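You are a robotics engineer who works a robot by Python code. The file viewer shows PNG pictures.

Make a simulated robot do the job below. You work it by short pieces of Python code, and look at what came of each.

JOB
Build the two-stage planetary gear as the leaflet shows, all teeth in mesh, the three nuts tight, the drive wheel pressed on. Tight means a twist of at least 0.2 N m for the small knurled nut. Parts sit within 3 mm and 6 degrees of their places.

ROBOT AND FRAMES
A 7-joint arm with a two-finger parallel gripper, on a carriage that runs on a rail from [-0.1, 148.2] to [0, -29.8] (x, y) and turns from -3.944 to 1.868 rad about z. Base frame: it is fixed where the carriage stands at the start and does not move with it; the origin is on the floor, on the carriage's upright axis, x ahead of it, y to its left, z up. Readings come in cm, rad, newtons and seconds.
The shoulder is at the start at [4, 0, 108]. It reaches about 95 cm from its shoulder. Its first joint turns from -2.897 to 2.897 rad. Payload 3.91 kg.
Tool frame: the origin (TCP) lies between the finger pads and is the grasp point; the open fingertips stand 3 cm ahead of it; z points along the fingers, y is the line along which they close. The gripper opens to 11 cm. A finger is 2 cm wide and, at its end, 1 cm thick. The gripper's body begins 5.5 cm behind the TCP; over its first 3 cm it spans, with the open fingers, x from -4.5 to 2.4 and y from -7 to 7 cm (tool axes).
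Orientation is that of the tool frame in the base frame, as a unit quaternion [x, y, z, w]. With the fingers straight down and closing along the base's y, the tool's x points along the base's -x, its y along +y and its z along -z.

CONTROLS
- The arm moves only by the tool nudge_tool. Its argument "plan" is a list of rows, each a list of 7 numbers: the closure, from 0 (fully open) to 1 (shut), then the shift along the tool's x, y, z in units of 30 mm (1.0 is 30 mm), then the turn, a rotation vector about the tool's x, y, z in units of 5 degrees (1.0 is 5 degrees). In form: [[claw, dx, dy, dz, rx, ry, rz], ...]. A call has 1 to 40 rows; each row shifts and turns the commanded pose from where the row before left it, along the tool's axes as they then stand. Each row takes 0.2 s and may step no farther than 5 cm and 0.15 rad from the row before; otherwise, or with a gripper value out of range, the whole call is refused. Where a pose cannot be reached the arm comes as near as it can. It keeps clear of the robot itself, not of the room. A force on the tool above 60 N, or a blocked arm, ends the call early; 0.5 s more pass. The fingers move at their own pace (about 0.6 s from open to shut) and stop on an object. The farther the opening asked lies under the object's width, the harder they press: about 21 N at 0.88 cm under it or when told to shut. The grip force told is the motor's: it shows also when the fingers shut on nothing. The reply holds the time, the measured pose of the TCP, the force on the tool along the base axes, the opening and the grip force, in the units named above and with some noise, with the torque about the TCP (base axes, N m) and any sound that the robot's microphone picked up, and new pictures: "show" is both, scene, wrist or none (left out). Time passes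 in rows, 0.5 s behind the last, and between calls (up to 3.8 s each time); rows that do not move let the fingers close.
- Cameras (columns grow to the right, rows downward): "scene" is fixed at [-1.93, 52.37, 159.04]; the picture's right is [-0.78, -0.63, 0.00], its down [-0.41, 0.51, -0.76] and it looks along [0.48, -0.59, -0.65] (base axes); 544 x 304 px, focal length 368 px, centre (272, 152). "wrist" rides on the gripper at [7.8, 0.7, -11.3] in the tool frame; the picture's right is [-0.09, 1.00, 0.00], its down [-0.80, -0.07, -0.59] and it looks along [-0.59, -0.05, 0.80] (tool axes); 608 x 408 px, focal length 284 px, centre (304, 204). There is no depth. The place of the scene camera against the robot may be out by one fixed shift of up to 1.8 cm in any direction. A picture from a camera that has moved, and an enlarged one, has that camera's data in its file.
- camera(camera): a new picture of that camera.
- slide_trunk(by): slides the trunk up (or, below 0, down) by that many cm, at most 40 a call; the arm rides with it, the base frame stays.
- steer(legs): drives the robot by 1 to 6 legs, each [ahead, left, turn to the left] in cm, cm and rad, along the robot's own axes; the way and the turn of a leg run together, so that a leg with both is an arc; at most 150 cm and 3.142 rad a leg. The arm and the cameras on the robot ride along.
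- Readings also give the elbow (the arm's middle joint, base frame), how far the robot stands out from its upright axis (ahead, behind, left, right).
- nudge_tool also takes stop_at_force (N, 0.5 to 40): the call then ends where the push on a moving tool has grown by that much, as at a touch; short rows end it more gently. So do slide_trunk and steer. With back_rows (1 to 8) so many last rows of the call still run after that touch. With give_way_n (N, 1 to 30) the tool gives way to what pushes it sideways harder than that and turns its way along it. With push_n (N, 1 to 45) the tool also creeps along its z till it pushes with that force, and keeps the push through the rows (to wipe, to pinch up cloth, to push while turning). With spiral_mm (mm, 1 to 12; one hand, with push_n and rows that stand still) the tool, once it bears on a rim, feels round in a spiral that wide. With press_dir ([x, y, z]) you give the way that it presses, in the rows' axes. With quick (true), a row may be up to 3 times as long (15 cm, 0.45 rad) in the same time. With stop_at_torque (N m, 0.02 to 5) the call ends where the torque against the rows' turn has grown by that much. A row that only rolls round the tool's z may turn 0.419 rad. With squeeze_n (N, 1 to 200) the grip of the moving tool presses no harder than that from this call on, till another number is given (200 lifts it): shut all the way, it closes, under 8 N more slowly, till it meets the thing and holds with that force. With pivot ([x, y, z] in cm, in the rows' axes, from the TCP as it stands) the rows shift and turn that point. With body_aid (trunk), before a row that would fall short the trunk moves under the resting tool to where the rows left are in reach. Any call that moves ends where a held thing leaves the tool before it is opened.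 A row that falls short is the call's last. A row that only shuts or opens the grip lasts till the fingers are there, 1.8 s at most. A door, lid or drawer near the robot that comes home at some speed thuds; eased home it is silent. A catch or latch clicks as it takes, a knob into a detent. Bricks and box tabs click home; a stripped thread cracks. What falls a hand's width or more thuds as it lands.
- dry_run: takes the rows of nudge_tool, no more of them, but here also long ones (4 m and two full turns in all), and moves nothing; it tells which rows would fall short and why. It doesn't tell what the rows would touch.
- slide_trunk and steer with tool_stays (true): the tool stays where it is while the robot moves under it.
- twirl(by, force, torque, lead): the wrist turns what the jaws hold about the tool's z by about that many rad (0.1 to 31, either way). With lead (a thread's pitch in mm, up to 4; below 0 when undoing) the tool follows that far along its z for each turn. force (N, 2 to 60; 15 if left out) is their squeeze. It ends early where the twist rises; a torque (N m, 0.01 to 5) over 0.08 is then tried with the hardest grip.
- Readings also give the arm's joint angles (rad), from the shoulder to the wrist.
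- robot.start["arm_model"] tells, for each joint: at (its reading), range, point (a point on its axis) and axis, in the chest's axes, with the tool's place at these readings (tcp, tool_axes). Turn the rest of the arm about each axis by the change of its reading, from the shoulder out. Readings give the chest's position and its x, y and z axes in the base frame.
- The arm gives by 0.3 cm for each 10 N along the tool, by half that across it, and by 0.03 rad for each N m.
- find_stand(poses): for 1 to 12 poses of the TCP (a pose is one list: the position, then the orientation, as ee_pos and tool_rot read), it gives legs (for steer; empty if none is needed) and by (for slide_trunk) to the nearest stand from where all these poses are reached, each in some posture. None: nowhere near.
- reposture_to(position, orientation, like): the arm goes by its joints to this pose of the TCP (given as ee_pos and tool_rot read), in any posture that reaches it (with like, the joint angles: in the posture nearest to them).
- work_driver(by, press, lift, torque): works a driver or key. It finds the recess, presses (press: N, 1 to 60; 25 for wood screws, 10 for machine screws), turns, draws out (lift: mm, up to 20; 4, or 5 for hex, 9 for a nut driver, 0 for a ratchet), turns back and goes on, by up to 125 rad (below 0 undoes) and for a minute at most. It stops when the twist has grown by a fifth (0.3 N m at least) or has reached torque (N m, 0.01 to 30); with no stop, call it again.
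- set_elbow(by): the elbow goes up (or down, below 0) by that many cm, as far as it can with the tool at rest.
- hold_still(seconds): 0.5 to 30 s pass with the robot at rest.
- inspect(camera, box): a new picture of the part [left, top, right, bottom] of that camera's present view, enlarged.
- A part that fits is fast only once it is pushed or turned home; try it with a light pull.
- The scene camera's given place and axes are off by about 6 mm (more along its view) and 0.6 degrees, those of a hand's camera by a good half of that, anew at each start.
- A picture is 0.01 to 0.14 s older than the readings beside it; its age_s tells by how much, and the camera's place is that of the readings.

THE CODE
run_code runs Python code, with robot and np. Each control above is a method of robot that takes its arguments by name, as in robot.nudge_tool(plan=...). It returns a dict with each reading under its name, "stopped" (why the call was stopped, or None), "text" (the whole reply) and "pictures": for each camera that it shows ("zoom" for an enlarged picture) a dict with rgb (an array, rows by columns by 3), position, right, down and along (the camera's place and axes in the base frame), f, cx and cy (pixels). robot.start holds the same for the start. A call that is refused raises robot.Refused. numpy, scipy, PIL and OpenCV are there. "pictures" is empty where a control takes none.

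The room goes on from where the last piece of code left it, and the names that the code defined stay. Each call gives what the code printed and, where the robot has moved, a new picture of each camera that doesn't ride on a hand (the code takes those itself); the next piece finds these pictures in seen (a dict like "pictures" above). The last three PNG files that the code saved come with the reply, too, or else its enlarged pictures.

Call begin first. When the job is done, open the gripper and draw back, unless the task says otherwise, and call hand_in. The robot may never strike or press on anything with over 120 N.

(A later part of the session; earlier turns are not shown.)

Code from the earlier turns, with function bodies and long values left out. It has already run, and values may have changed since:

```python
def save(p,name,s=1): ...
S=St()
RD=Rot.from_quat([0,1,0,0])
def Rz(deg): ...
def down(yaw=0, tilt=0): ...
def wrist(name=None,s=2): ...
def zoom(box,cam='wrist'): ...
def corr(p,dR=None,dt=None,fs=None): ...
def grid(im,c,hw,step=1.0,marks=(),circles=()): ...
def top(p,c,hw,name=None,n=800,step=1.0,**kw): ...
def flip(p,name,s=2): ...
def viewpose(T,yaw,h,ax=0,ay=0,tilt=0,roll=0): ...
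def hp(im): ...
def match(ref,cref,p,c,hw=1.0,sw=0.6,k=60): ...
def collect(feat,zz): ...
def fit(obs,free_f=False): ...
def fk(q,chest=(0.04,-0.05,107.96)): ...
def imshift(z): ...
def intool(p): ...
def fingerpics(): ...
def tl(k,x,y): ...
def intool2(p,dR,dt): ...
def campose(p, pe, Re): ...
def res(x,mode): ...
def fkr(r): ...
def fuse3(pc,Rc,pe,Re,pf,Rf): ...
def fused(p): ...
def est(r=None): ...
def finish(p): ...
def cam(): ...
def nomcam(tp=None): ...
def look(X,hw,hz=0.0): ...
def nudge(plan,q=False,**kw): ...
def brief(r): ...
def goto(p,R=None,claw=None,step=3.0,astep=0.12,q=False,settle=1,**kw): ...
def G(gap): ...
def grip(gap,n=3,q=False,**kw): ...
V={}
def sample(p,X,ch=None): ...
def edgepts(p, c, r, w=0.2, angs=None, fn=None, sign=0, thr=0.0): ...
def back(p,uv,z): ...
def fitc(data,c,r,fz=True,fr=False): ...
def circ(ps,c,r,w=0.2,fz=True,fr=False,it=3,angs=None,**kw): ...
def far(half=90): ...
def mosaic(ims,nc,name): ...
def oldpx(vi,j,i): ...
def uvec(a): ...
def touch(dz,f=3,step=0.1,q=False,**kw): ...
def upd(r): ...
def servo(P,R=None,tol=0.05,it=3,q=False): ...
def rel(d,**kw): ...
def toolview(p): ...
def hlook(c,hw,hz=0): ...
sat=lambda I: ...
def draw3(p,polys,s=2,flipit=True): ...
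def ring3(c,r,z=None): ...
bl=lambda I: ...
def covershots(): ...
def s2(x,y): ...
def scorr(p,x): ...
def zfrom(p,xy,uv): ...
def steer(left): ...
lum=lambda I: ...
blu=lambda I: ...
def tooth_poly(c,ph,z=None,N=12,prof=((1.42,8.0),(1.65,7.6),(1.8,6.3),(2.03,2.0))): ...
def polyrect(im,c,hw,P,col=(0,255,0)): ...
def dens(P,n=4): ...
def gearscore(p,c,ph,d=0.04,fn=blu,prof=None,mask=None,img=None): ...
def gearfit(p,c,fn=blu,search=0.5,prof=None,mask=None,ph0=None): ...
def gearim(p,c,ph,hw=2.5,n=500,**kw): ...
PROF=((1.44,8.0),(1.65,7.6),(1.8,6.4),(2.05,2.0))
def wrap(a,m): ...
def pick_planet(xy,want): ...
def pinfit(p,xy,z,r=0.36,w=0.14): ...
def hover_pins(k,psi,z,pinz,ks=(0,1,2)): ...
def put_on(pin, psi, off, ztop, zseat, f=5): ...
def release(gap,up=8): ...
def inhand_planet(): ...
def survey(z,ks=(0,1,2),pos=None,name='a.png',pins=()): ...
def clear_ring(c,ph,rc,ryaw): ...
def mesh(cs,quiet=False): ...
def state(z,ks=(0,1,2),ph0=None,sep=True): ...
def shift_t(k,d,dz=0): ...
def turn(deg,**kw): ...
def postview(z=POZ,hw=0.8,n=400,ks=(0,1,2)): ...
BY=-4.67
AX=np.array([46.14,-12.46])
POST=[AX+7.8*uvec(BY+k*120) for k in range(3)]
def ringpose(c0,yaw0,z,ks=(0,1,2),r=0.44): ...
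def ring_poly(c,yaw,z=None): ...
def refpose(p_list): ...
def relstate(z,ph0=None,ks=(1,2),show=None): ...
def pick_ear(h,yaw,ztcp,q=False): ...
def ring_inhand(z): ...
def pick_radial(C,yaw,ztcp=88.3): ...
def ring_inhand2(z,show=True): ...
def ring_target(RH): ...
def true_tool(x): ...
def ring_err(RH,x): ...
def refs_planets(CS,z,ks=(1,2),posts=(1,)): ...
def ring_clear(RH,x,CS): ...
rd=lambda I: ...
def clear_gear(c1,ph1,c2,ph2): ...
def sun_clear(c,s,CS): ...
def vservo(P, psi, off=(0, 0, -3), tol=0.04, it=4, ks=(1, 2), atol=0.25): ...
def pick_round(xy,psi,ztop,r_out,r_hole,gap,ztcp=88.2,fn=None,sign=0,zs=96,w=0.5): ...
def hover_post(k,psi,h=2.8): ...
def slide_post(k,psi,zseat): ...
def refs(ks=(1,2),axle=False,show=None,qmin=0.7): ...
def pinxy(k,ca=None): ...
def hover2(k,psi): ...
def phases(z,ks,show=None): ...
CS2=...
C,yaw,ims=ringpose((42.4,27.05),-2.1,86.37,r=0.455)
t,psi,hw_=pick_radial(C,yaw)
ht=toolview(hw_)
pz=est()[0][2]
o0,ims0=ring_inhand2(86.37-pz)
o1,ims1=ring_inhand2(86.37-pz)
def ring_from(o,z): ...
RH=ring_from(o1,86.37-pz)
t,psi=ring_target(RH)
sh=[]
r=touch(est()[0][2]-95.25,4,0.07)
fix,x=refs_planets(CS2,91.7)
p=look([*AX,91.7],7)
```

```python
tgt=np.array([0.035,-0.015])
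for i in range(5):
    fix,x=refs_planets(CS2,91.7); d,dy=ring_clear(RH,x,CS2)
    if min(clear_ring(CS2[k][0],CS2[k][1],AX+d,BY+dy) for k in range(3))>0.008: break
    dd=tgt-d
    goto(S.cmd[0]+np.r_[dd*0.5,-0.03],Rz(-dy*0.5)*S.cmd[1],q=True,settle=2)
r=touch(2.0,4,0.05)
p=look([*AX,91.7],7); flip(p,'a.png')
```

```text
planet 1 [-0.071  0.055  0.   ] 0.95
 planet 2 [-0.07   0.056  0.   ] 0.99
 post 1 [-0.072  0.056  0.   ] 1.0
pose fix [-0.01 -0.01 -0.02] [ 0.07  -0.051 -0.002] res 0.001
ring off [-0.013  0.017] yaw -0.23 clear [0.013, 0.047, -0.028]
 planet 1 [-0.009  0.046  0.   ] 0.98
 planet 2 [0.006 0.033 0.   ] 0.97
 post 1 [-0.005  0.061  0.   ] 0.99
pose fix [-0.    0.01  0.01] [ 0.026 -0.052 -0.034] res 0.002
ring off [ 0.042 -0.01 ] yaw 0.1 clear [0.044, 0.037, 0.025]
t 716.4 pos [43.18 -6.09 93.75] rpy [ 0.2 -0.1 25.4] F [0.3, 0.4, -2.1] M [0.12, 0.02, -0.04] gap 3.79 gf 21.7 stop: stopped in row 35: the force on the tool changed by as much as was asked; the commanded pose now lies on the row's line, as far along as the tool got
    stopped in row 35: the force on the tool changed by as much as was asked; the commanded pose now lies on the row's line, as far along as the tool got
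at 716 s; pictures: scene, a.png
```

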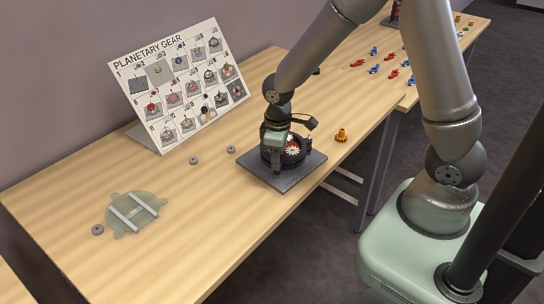

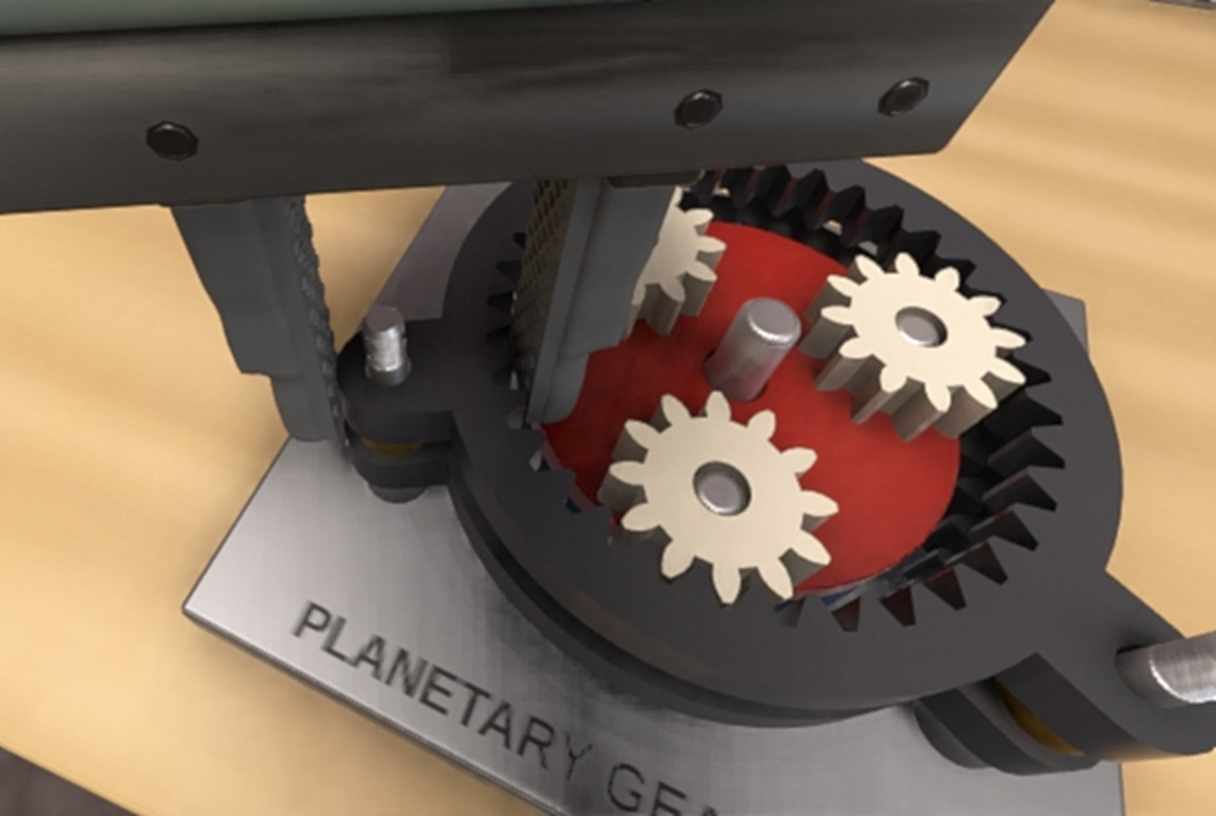

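```python
release(4.7,8)
goto([AX[0]-0.3,AX[1],100.5],down(BY),claw=0,q=True)
CS2,im=relstate(91.7,10,ks=(0,1,2)); save(im,'a.png')
best=max((min(sun_clear(AX+[dx,dy],s,CS2)),round(dx,2),round(dy,2),s) for dx in np.arange(-.04,.081,.02) for dy in np.arange(-.06,.041,.02) for s in np.arange(24,28,0.5)); print(best)
goto([41,-33.3,100],down(0),claw=G(8),q=True)
V['o1']=look([39,-33.3,86.4],2.8,3)
goto([33,-33.3,98],down(0),q=True)
V['o2']=look([39,-33.3,86.4],2.8,3)
mosaic([top(V[k],[39.3,-33.3,86.4],3.2,n=700,step=.5) for k in('o1','o2')],2,'b.png'); flip(V['o2'],'c.png',1.5)
```

```text
pose fix [-0.02  0.03 -0.02] [ 0.023 -0.093 -0.008] res 0.004
 planet 0 r 3.610 ang 54.79 ph 10.20 err -1.21 clear 0.010 score 0.99
 planet 1 r 3.531 ang 55.52 ph 9.67 err -0.28 clear 0.063 score 1.00
 planet 2 r 3.646 ang 56.12 ph 9.63 err 0.89 clear 0.006 score 1.00
 centre off [ 0.056 -0.016]
(0.062, np.float64(0.06), np.float64(-0.02), np.float64(26.0))
at 724 s; pictures: scene, a.png, b.png, c.png
```

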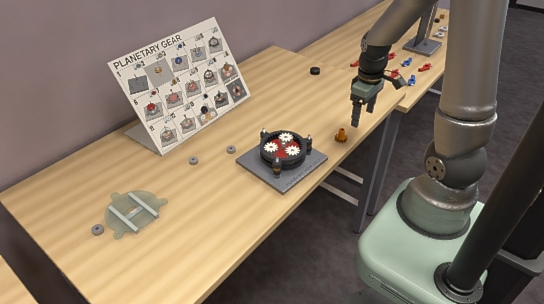

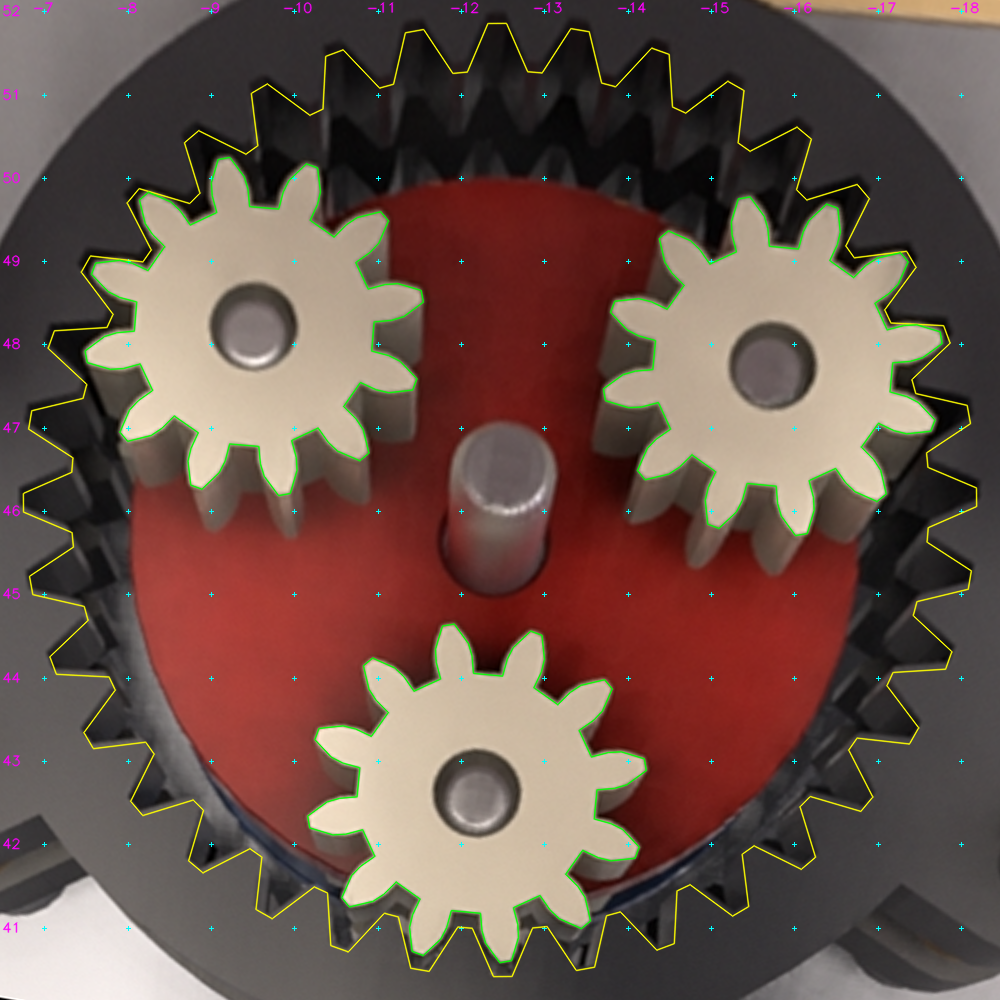

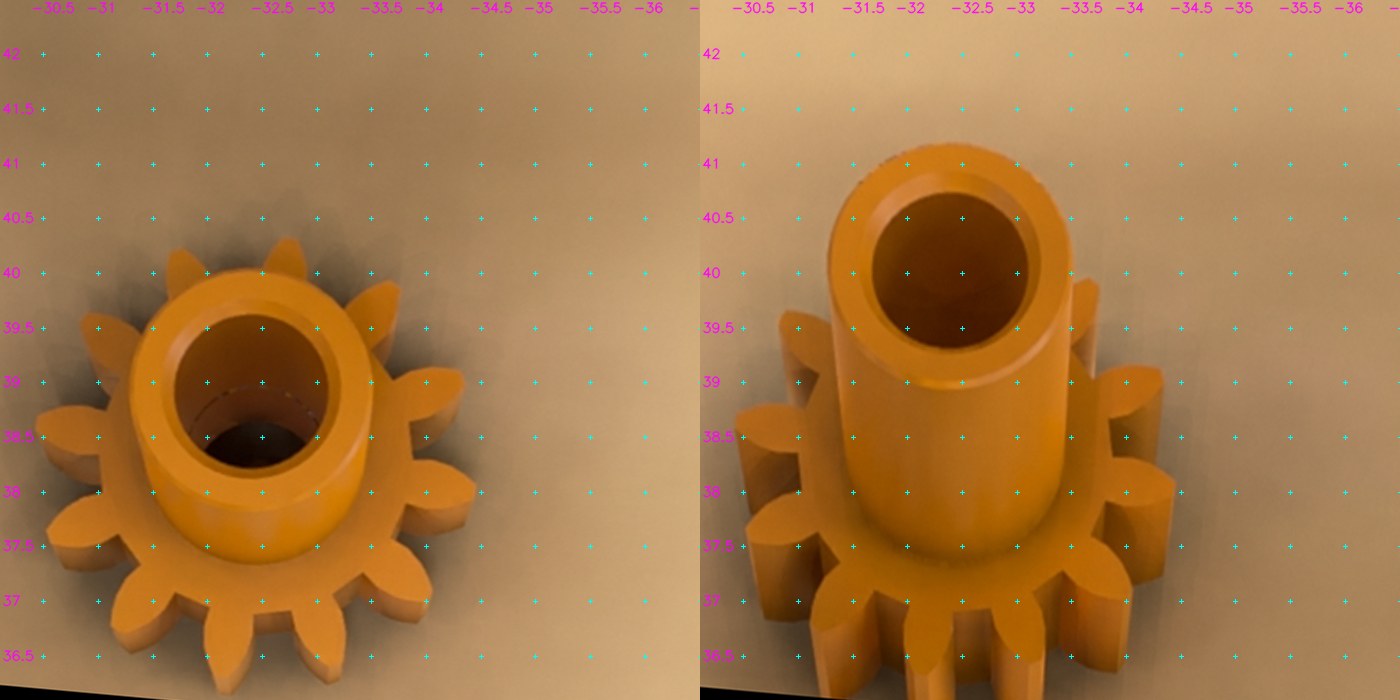

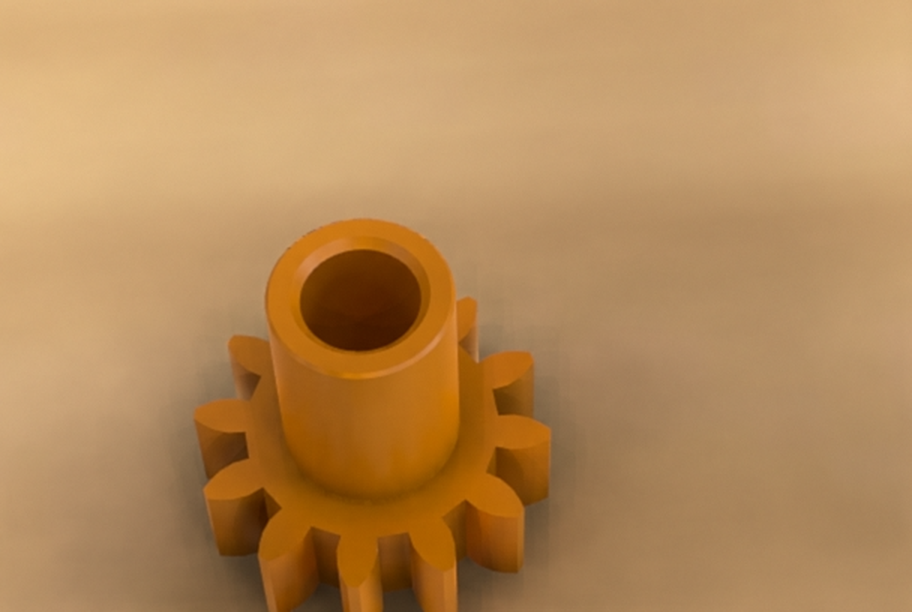

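```python
goto([38.3,-32.44,97],down(-9.4),claw=G(5),q=True)
servo([38.3,-32.44,94],down(-9.4),q=True)
p=look([38.3,-32.44,89.15],1.6); c,r_,qq=circ(p,[38.3,-32.44,89.15],0.98,w=0.25,fr=True,it=4,fn=sat,sign=-1,angs=far(80)); print(c,qq)
grip(3.2,q=True)
servo([c[0],c[1],92.5],down(-9.4),q=True)
r=touch(2.5,3,0.15); assert not r['stopped']
r=grip(0,4); pz=est()[0][2]
rel([0,0,1.5],step=0.5,q=True); rel([0,0,9.5],q=True)
zg=86.4-pz; zs=89.15-pz
ht,_=hlook([0,0,zg],2.4,2)
ims=[polyrect(top(ht,[0,0,zg],2.5,n=800,step=.5),[0,0],2.5,tooth_poly([0,0,zg],0.67,prof=PROF))]
h2,_=hlook([0,0,zs],1.3); c2,r2,qq=circ(h2,[0,0,zs],0.98,w=0.25,fr=False,it=4,angs=np.r_[-60:61:3]); print(c2,r2,qq)
ims.append(top(h2,[0,0,zs],1.3,n=800,step=.25,circles=[(c2[0],c2[1],r2)])); mosaic(ims,2,'a.png')
```

```text
[ 38.28392386 -32.46477944  89.15      ] 0.9814814814814815
t 734.0 pos [ 38.23 -32.5   89.92] rpy [-0.   0.1 -9.5] F [0.0, -0.5, 0.0] M [0.04, 0.01, -0.03] gap 3.2 gf 0.2 stop: None
t 735.2 pos [ 38.23 -32.5   89.92] rpy [-0.   0.1 -9.5] F [0.25, -0.06, -0.05] M [0.0, 0.01, 0.01] gap 1.93 gf 20.7 stop: None
[-0.00709423  0.00596169 -0.77206867] 0.9873051092991577 1.0
at 737 s; pictures: scene, a.png
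```

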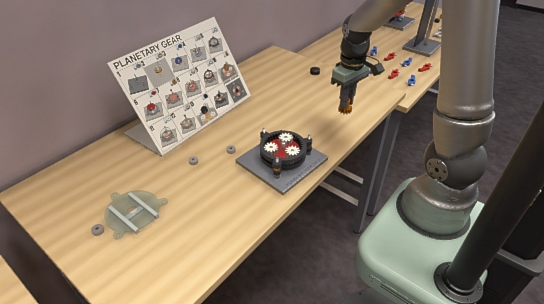

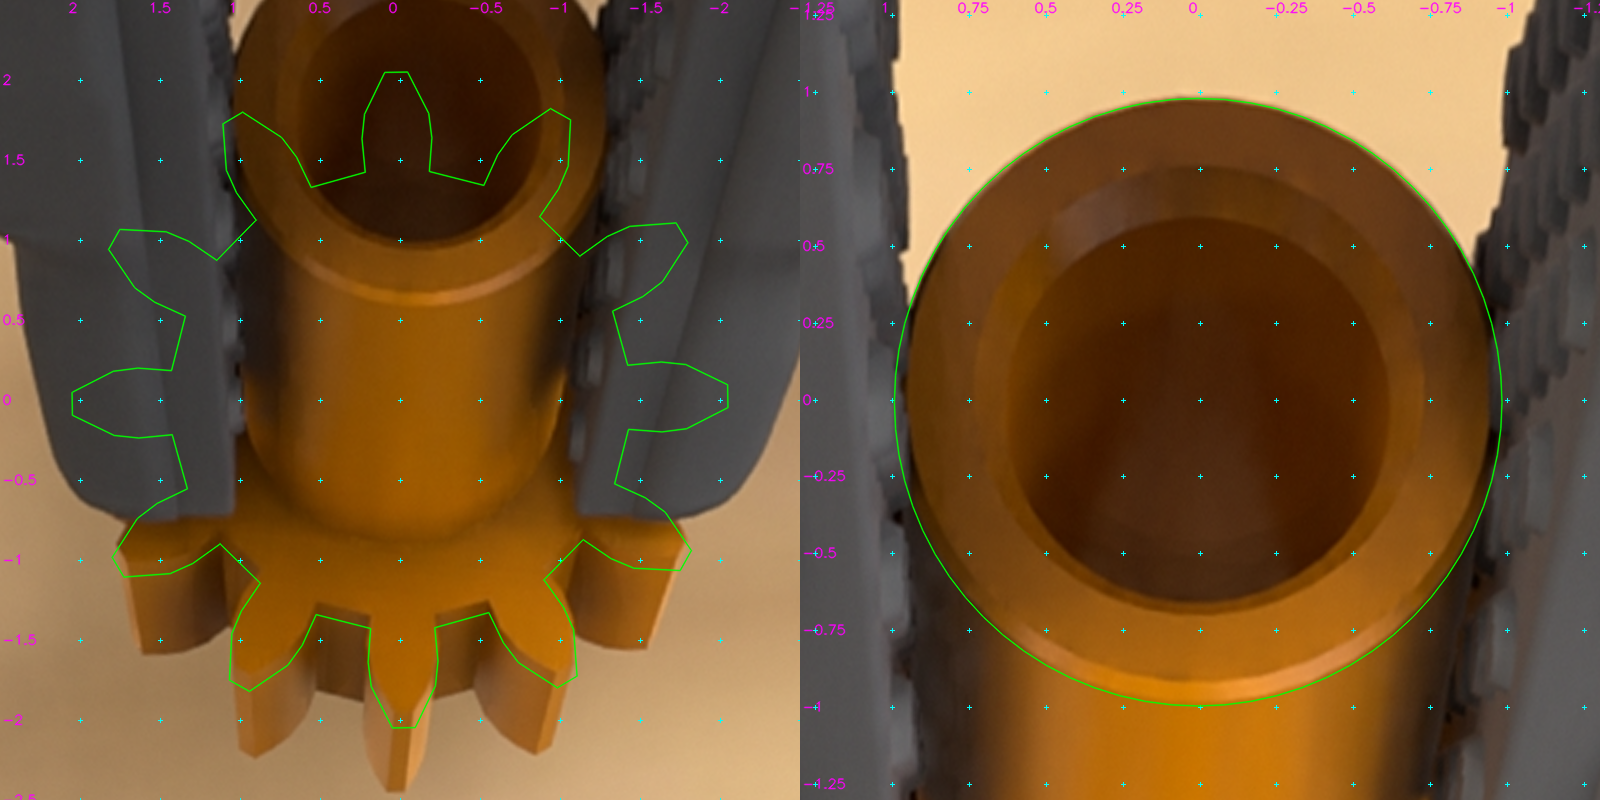

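```python
psi=26.0-30.5; P=AX+[0.03,-0.015]; off=(0.11,0,-4.92)
goto([P[0]-0.11,P[1],101],down(psi),q=True)
goto([P[0]-0.11,P[1]+0.05,97.9],q=True)
e,rv,x=vservo(np.r_[P,97.8],psi,off,tol=0.05,it=3,atol=0.4)
r=touch(1.0,5,0.06)
e,rv,x=vservo(np.r_[P,96.8],psi,off,tol=0.045,it=2,atol=0.5)
flip(look([*AX,92],5),'a.png')
```

```text
pose fix [-0.02 -0.01 -0.11] [ 0.051 -0.107 -0.051] res 0.001
  err [0.01  0.049 0.083] rot [ 0.33 -0.1   0.19]
t 744.4 pos [ 46.02 -12.4   96.76] rpy [-0.2  0.3 -4.7] F [-2.4, 3.2, 0.6] M [0.11, 0.07, 0.02] gap 1.93 gf 21.2 stop: None
pose fix [-0.02 -0.01  0.05] [ 0.046 -0.073 -0.037] res 0.001
  err [0.011 0.02  0.077] rot [ 0.15 -0.26  0.2 ]
at 744 s; pictures: scene, a.png
```

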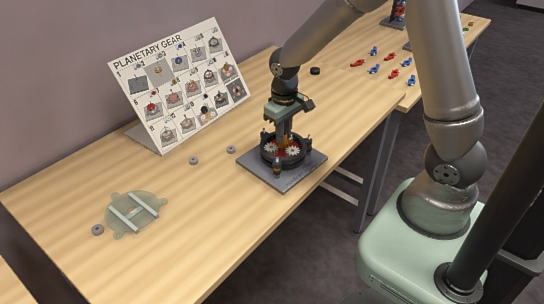

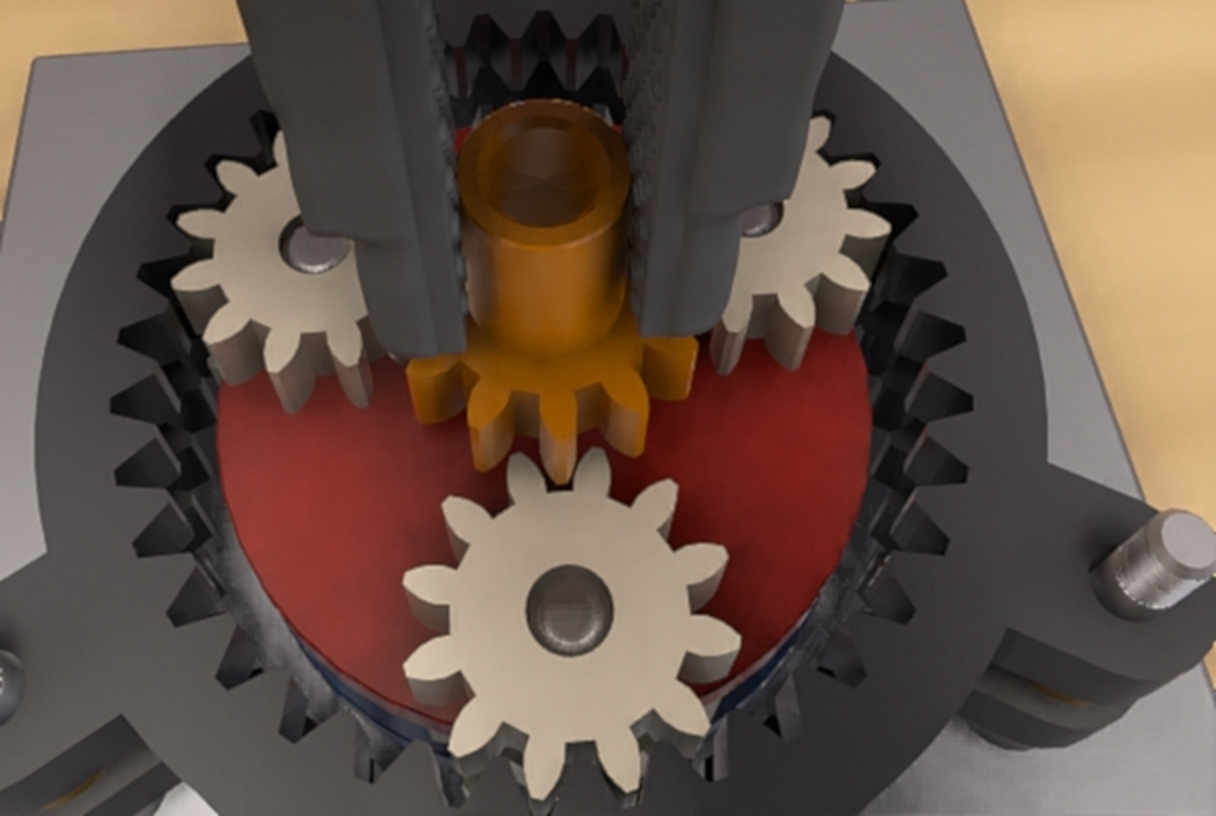

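```python
rel([-0.035,0.045,0],settle=3)
r=touch(1.9,5,0.05)
print('above seat',est()[0][2]-95.22)
flip(look([*AX,91.7],5),'a.png')
```

```text
t 745.3 pos [ 46.04 -12.39  96.78] rpy [-0.3  0.1 -4.7] F [-0.42, 0.84, -0.61] M [0.02, 0.01, -0.01] gap 1.93 gf 20.8 stop: None
t 752.8 pos [ 45.93 -12.36  95.29] rpy [-0.3  0.1 -4.7] F [0.7, -0.3, -0.8] M [0.03, 0.01, 0.03] gap 1.93 gf 20.9 stop: stopped in row 35: the force on the tool changed by as much as was asked; the commanded pose now lies on the row's line, as far along as the tool got
    stopped in row 35: the force on the tool changed by as much as was asked; the commanded pose now lies on the row's line, as far along as the tool got
above seat 0.06950857340879679
at 753 s; pictures: scene, a.png
```

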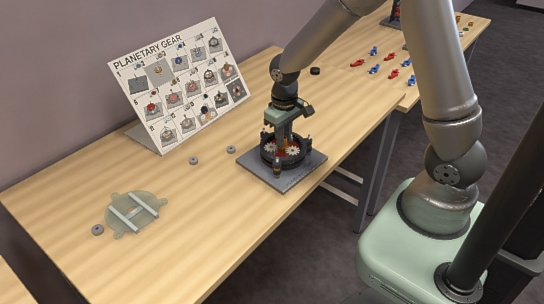

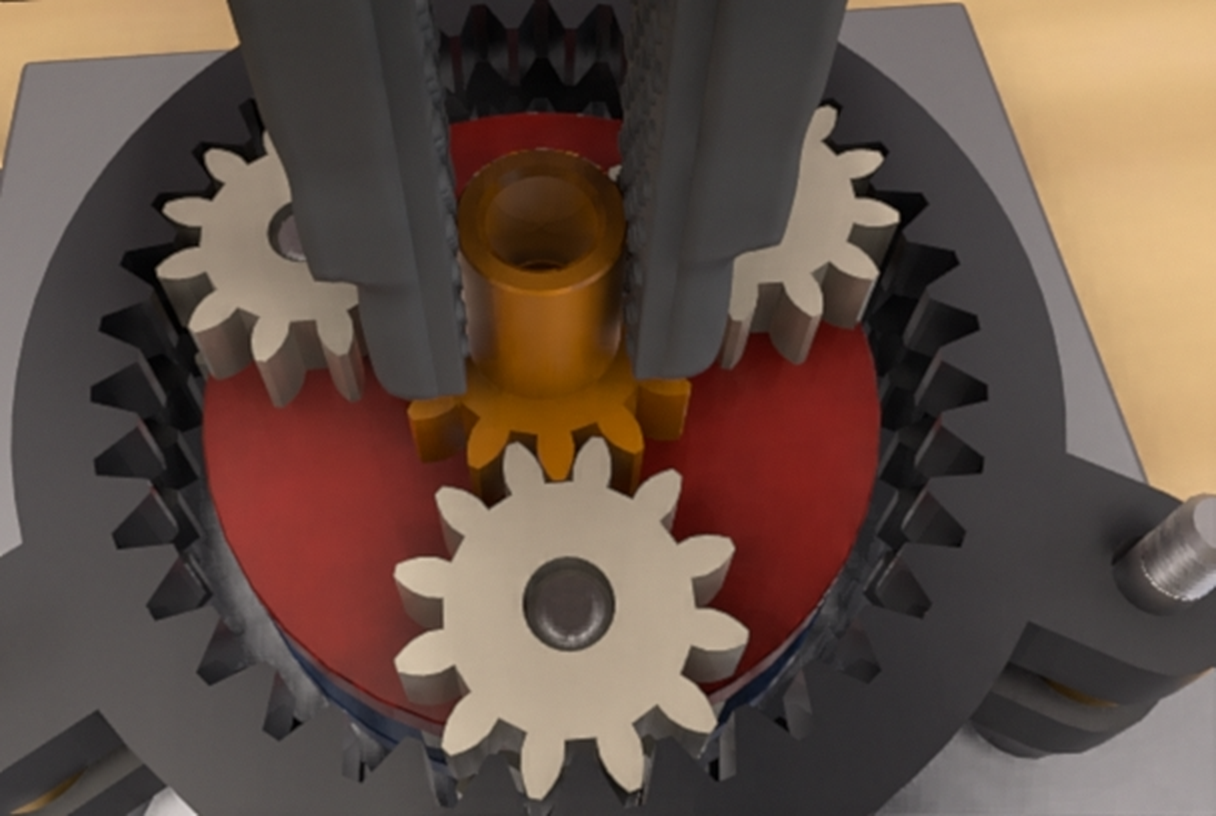

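```python
release(3.0,7)
goto([AX[0]+1,AX[1],101.5],down(BY),claw=0,q=True)
CS2,im=relstate(91.7,10,ks=(0,1,2)); save(im,'a.png')
goto([48,-10,104],q=True)
steer(27)
goto([64,27.4,99],down(0),claw=G(9),q=True)
def coverpose(c0,yaw0,z,ks=(0,1,2)):
    H=[];ims=[]
    for k in ks:
        h=np.r_[np.array(c0)+7.8*uvec(yaw0+120*k),z]; pp=look(h,1.3)
        ims.append(top(pp,h,1.3,n=520,step=.5))
    return ims
mosaic(coverpose((63.85,27.45),0,87.0),3,'b.png')
```

```text
pose fix [-0.01  0.03  0.01] [ 0.052 -0.045 -0.012] res 0.005
 planet 0 r 3.615 ang 54.78 ph 10.19 err -1.24 clear 0.008 score 1.00
 planet 1 r 3.529 ang 55.53 ph 9.70 err -0.23 clear 0.065 score 1.00
 planet 2 r 3.647 ang 56.17 ph 9.67 err 1.03 clear 0.001 score 1.00
 centre off [ 0.058 -0.015]
t 759.9 pos [ 48.14  16.87 104.08] rpy [ 0.  -0.  -4.6] F [-0.1, -1.2, -0.1] M [0.01, 0.02, 0.02] gap 11.03 gf 0.0 stop: None
[-0.14, 11.54, -0.002] [0.04, 11.68, 107.97] [[1.0, 0.0001, 0.0], [-0.0001, 1.0, -0.0001], [0.0, 0.0001, 1.0]]
at 762 s; pictures: scene, a.png, b.png
```

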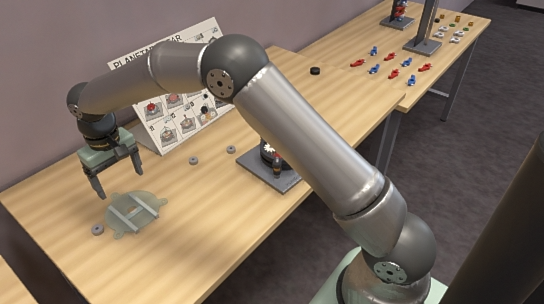

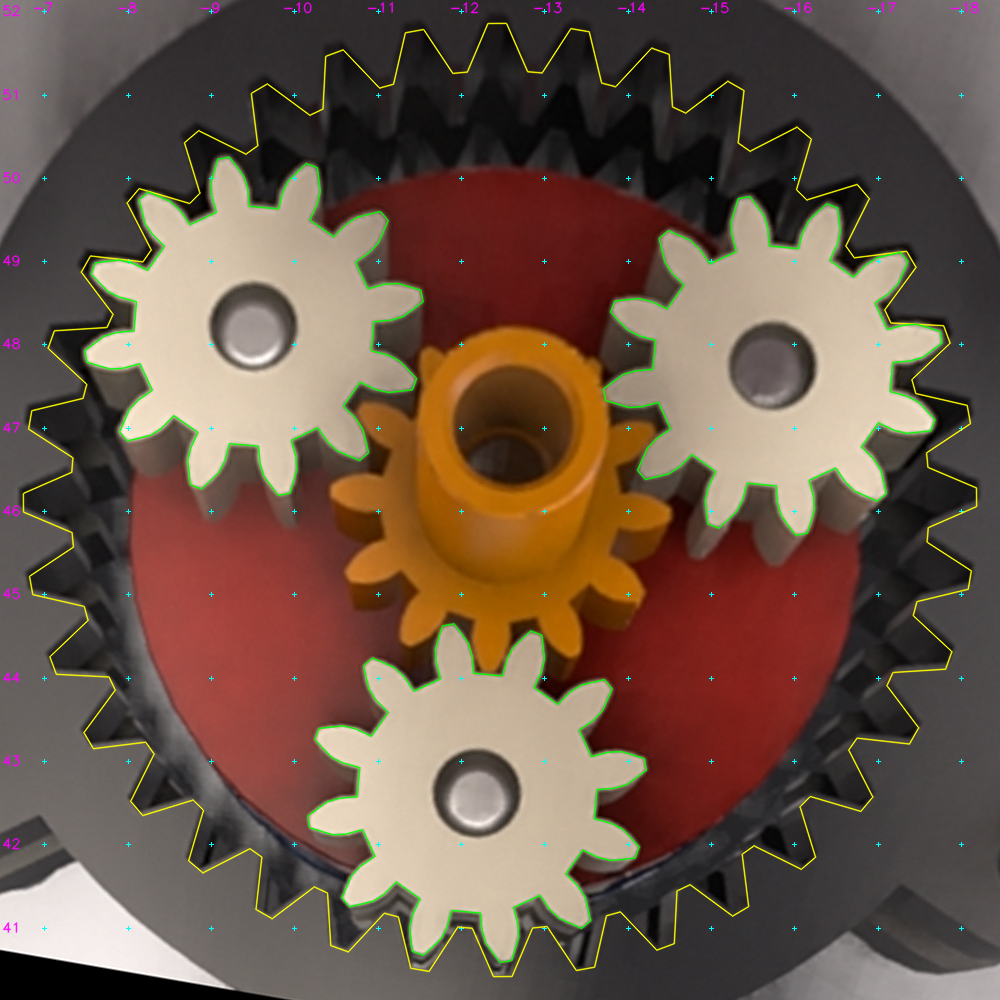

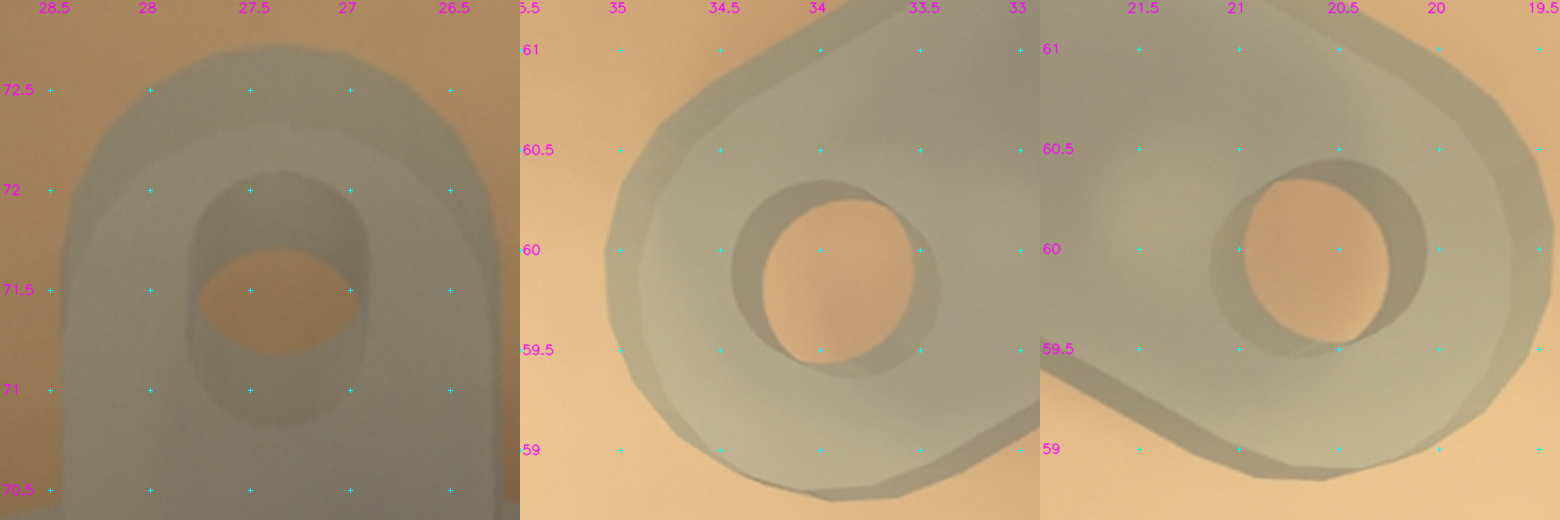

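```python
goto([71.72,27.35,95],down(0.42),claw=G(3.4),q=True)
goto([71.72,27.35,92],q=True)
servo([71.72,27.35,90.3],down(0.42))
r=touch(1.15,3,0.12); assert not r['stopped']
r=grip(0,4); pz=est()[0][2]
def cover_inhand(z):
    ht,_=hlook([0,0,z],1.4); im0=top(ht,[0,0,z],1.4,n=600,step=.25)
    ht2,_=hlook([-4.3,0,z],7)
    c1,r1,qq=circ(ht2,[-7.85,0,z],6.7,w=0.25,it=4,angs=np.r_[14:84:2,-84:-14:2],fn=lambda I:I[...,0]-I[...,2]); print('outer',np.round(c1,3),round(r1,3),round(qq,2))
    cc=[-4,0,z]; im=top(ht2,cc,7,n=1000,circles=[(c1[0],c1[1],r1)])
    return c1,r1,im0,im
c1,r1,im0,im=cover_inhand(86.95-pz)
rel([0,0,1.0],step=0.1); rel([0,0,2.0],step=0.4)
c1,r1,im1,im=cover_inhand(86.95-pz); mosaic([im0,im1],2,'a.png'); save(im,'b.png')
```

```text
t 764.8 pos [71.69 27.36 90.3 ] rpy [-0.1 -0.   0.3] F [0.4, -0.1, -0.9] M [-0.01, -0.03, 0.0] gap 3.39 gf 0.2 stop: None
t 767.2 pos [71.69 27.39 89.26] rpy [-0.  -0.1  0.2] F [0.4, -0.3, 0.1] M [0.01, 0.0, -0.03] gap 3.39 gf 0.0 stop: None
t 768.4 pos [71.64 27.35 89.15] rpy [-0.1  0.   0.7] F [-0.03, 0.32, 0.09] M [0.03, 0.0, 0.02] gap 2.14 gf 21.2 stop: None
outer [-7.859  0.018 -2.201] 6.669 1.0
t 770.8 pos [71.78 27.36 90.25] rpy [-0.1 -0.2  0.7] F [0.4, 0.2, -0.8] M [-0.02, -0.06, -0.02] gap 2.14 gf 20.9 stop: None
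t 772.2 pos [71.73 27.43 92.23] rpy [-0.  -0.1  0.8] F [0.5, 0.2, -1.0] M [-0.01, -0.09, -0.03] gap 2.14 gf 20.7 stop: None
outer [-7.856  0.02  -2.201] 6.666 1.0
at 772 s; pictures: scene, a.png, b.png
```

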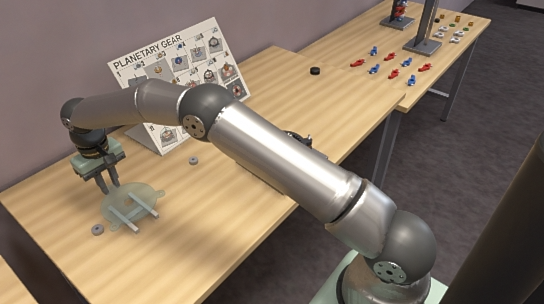

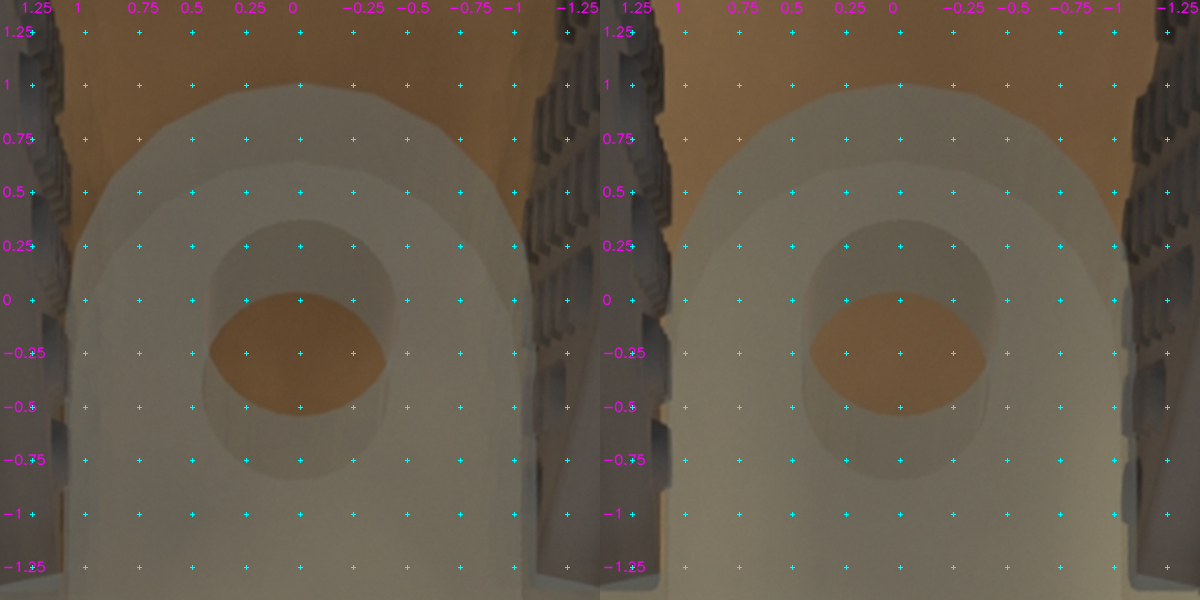

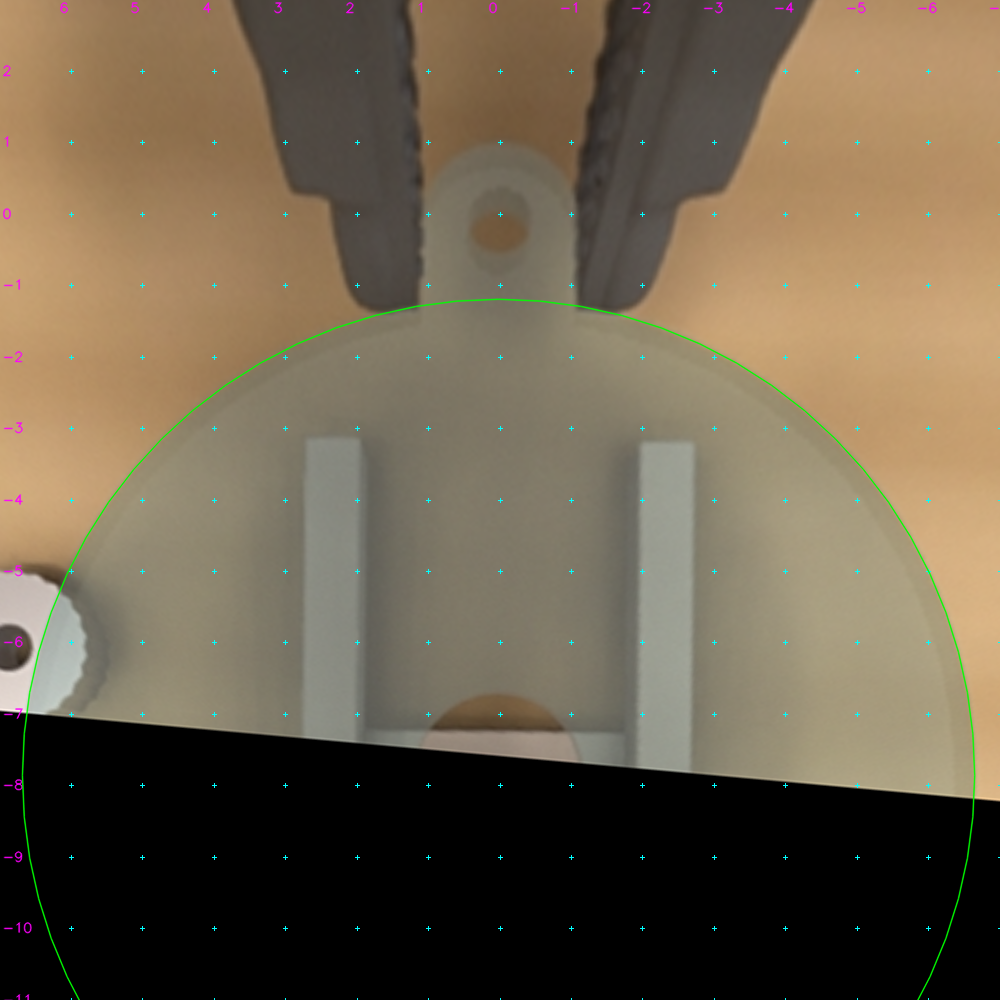

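```python
goto([71.7,27.4,101],step=1.0,q=True)
goto([56,14,101],down(-4.49),step=1.0,q=True)
steer(-27)
CH=dict(h=np.array([-0.056,-0.007]),yaw=-0.18,bot=-2.84)
psi=BY-CH['yaw']; t=POST[0]-Rz(psi).apply([*CH['h'],0])[:2]
servo([t[0],t[1]+0.05,99.2],down(psi))
c1,r1,im1,im=cover_inhand(-2.2)
def cover_err(x):
    p,R=true_tool(x); Rh=R*RD.inv(); out=[]; c=CH['h']-7.8*uvec(CH['yaw'])
    for k in range(3):
        h=p+Rh.apply([*(c+7.8*uvec(120*k+CH['yaw'])),CH['bot']]); out.append(np.r_[h[:2]-POST[k],h[2]])
    return np.round(out,3)
fix,x=refs_planets(CS2,91.7,ks=(0,2),posts=(0,)); print(cover_err(x))
flip(cam(),'a.png')
z=zoom([240,110,330,180],'scene'); save(z,'s.png',2)
```

```text
t 780.9 pos [ 55.97 -12.93 101.02] rpy [-0.2  0.  -4.7] F [-0.8, -1.3, -1.3] M [0.02, -0.06, 0.0] gap 2.14 gf 20.7 stop: None
[-0.06, -15.28, -0.001] [-0.05, -15.3, 108.01] [[1.0, 0.0001, 0.0], [-0.0001, 1.0, 0.0001], [0.0, -0.0001, 1.0]]
t 783.9 pos [ 53.97 -13.12  99.07] rpy [ 0.1  0.  -4.6] F [-0.8, 0.3, -1.6] M [-0.01, -0.08, 0.02] gap 2.14 gf 21.1 stop: None
outer [-7.852  0.018 -2.2  ] 6.662 0.93
 planet 0 [-0.029  0.086  0.   ] 1.0
 planet 2 [-0.027  0.056  0.   ] 1.0
 post 0 [-0.003  0.074  0.   ] 0.98
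pose fix [-0.01 -0.01 -0.04] [ 0.033 -0.068 -0.073] res 0.003
[[ 3.7000e-02 -1.0300e-01  9.6163e+01]
 [ 5.8000e-02 -7.3000e-02  9.6167e+01]
 [ 2.1000e-02 -7.0000e-02  9.6157e+01]]
at 784 s; pictures: scene, a.png, s.png
```

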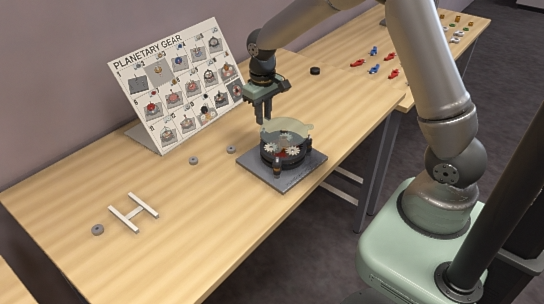

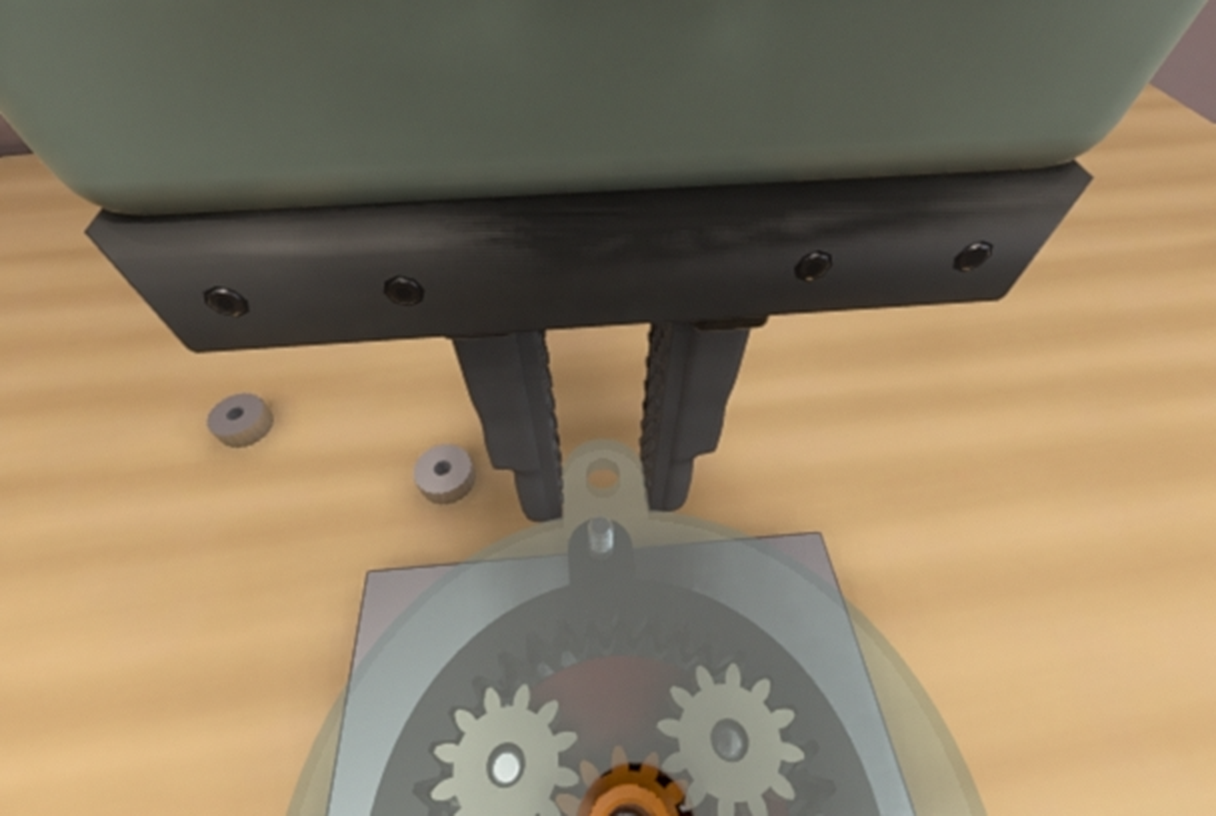

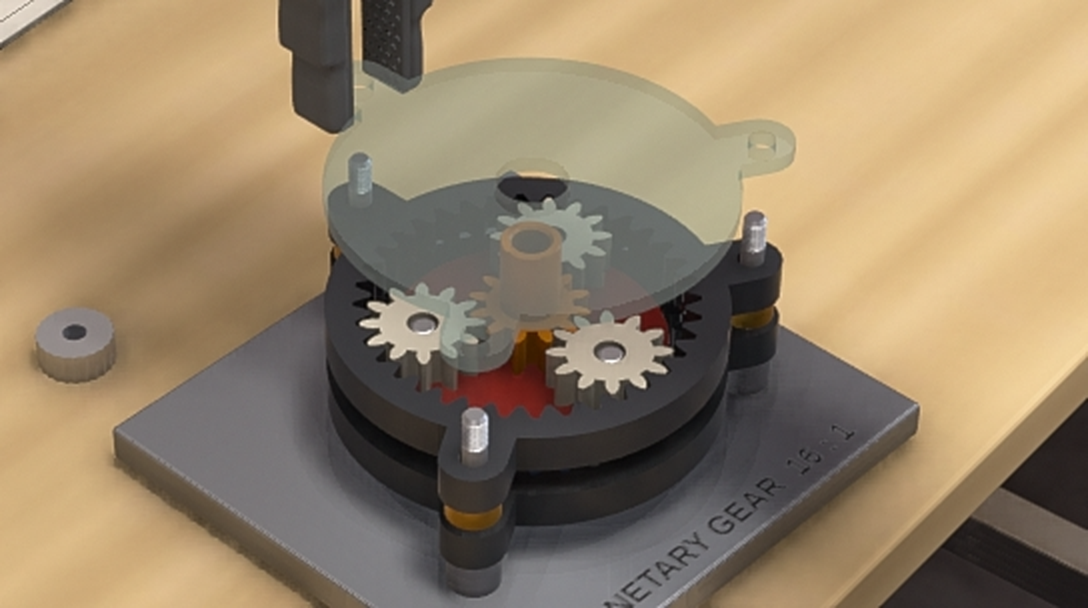

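```python
def cover_servo(n=3,tol=0.05):
    for i in range(n+1):
        fix,x=refs_planets(CS2,91.7,ks=(0,2),posts=(0,)); E=cover_err(x); print(E)
        if np.abs(E[:,:2]).max()<tol or i==n: break
        dyaw=np.degrees((E[0,1]-(E[1,1]+E[2,1])/2)/11.7)
        goto(S.cmd[0]-0.6*np.r_[E[:,0].mean(),E[0,1],0],Rz(-0.7*dyaw)*S.cmd[1],q=True,settle=2)
    return E
rel([-0.04,0.08,-1.5],step=0.4,q=True)
E=cover_servo(2,0.08)
r=touch(E[:,2].mean()-93.85,2.5,0.06)
E=cover_servo(3)
z=zoom([240,110,330,180],'scene'); save(z,'s.png',2)
flip(look([50,-12.8,93],5),'a.png',1.5)
```

```text
planet 0 [0.026 0.097 0.   ] 1.0
 planet 2 [0.031 0.05  0.   ] 1.0
 post 0 [0.073 0.076 0.   ] 1.0
pose fix [-0.01  0.   -0.07] [-0.016 -0.071 -0.111] res 0.004
[[ 9.0000e-02 -4.7000e-02  9.4688e+01]
 [ 1.1200e-01 -1.5000e-02  9.4679e+01]
 [ 7.3000e-02 -1.2000e-02  9.4669e+01]]
 planet 0 [-0.03   0.123  0.   ] 1.0
 planet 2 [-0.033  0.1    0.   ] 1.0
 post 0 [-0.014  0.108  0.   ] 1.0
pose fix [-0.02 -0.01  0.  ] [ 0.034 -0.106 -0.05 ] res 0.003
[[ 1.2000e-02  3.2000e-02  9.4650e+01]
 [ 3.2000e-02  6.1000e-02  9.4651e+01]
 [-3.0000e-03  6.4000e-02  9.4645e+01]]
t 788.7 pos [ 53.97 -13.02  96.69] rpy [ 0.   0.  -4.7] F [-0.9, -0.2, -0.6] M [-0.03, -0.1, -0.02] gap 2.14 gf 21.0 stop: None
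 planet 0 [0.003 0.066 0.   ] 1.0
 planet 2 [-0.003  0.042  0.   ] 1.0
 post 0 [0.017 0.052 0.   ] 0.92
pose fix [-0.01 -0.    0.02] [ 0.004 -0.055 -0.047] res 0.004
[[-0.0000e+00  1.6000e-02  9.3799e+01]
 [ 2.4000e-02  5.0000e-02  9.3803e+01]
 [-1.8000e-02  5.3000e-02  9.3797e+01]]
 planet 0 [-0.018  0.078  0.   ] 1.0
 planet 2 [-0.026  0.053  0.   ] 1.0
 post 0 [-0.005  0.062  0.   ] 0.96
pose fix [-0.01 -0.01  0.03] [ 0.025 -0.066 -0.049] res 0.004
[[ 1.7000e-02  4.0000e-03  9.3811e+01]
 [ 4.3000e-02  4.2000e-02  9.3816e+01]
 [-3.0000e-03  4.6000e-02  9.3803e+01]]
at 789 s; pictures: scene, s.png, a.png
```

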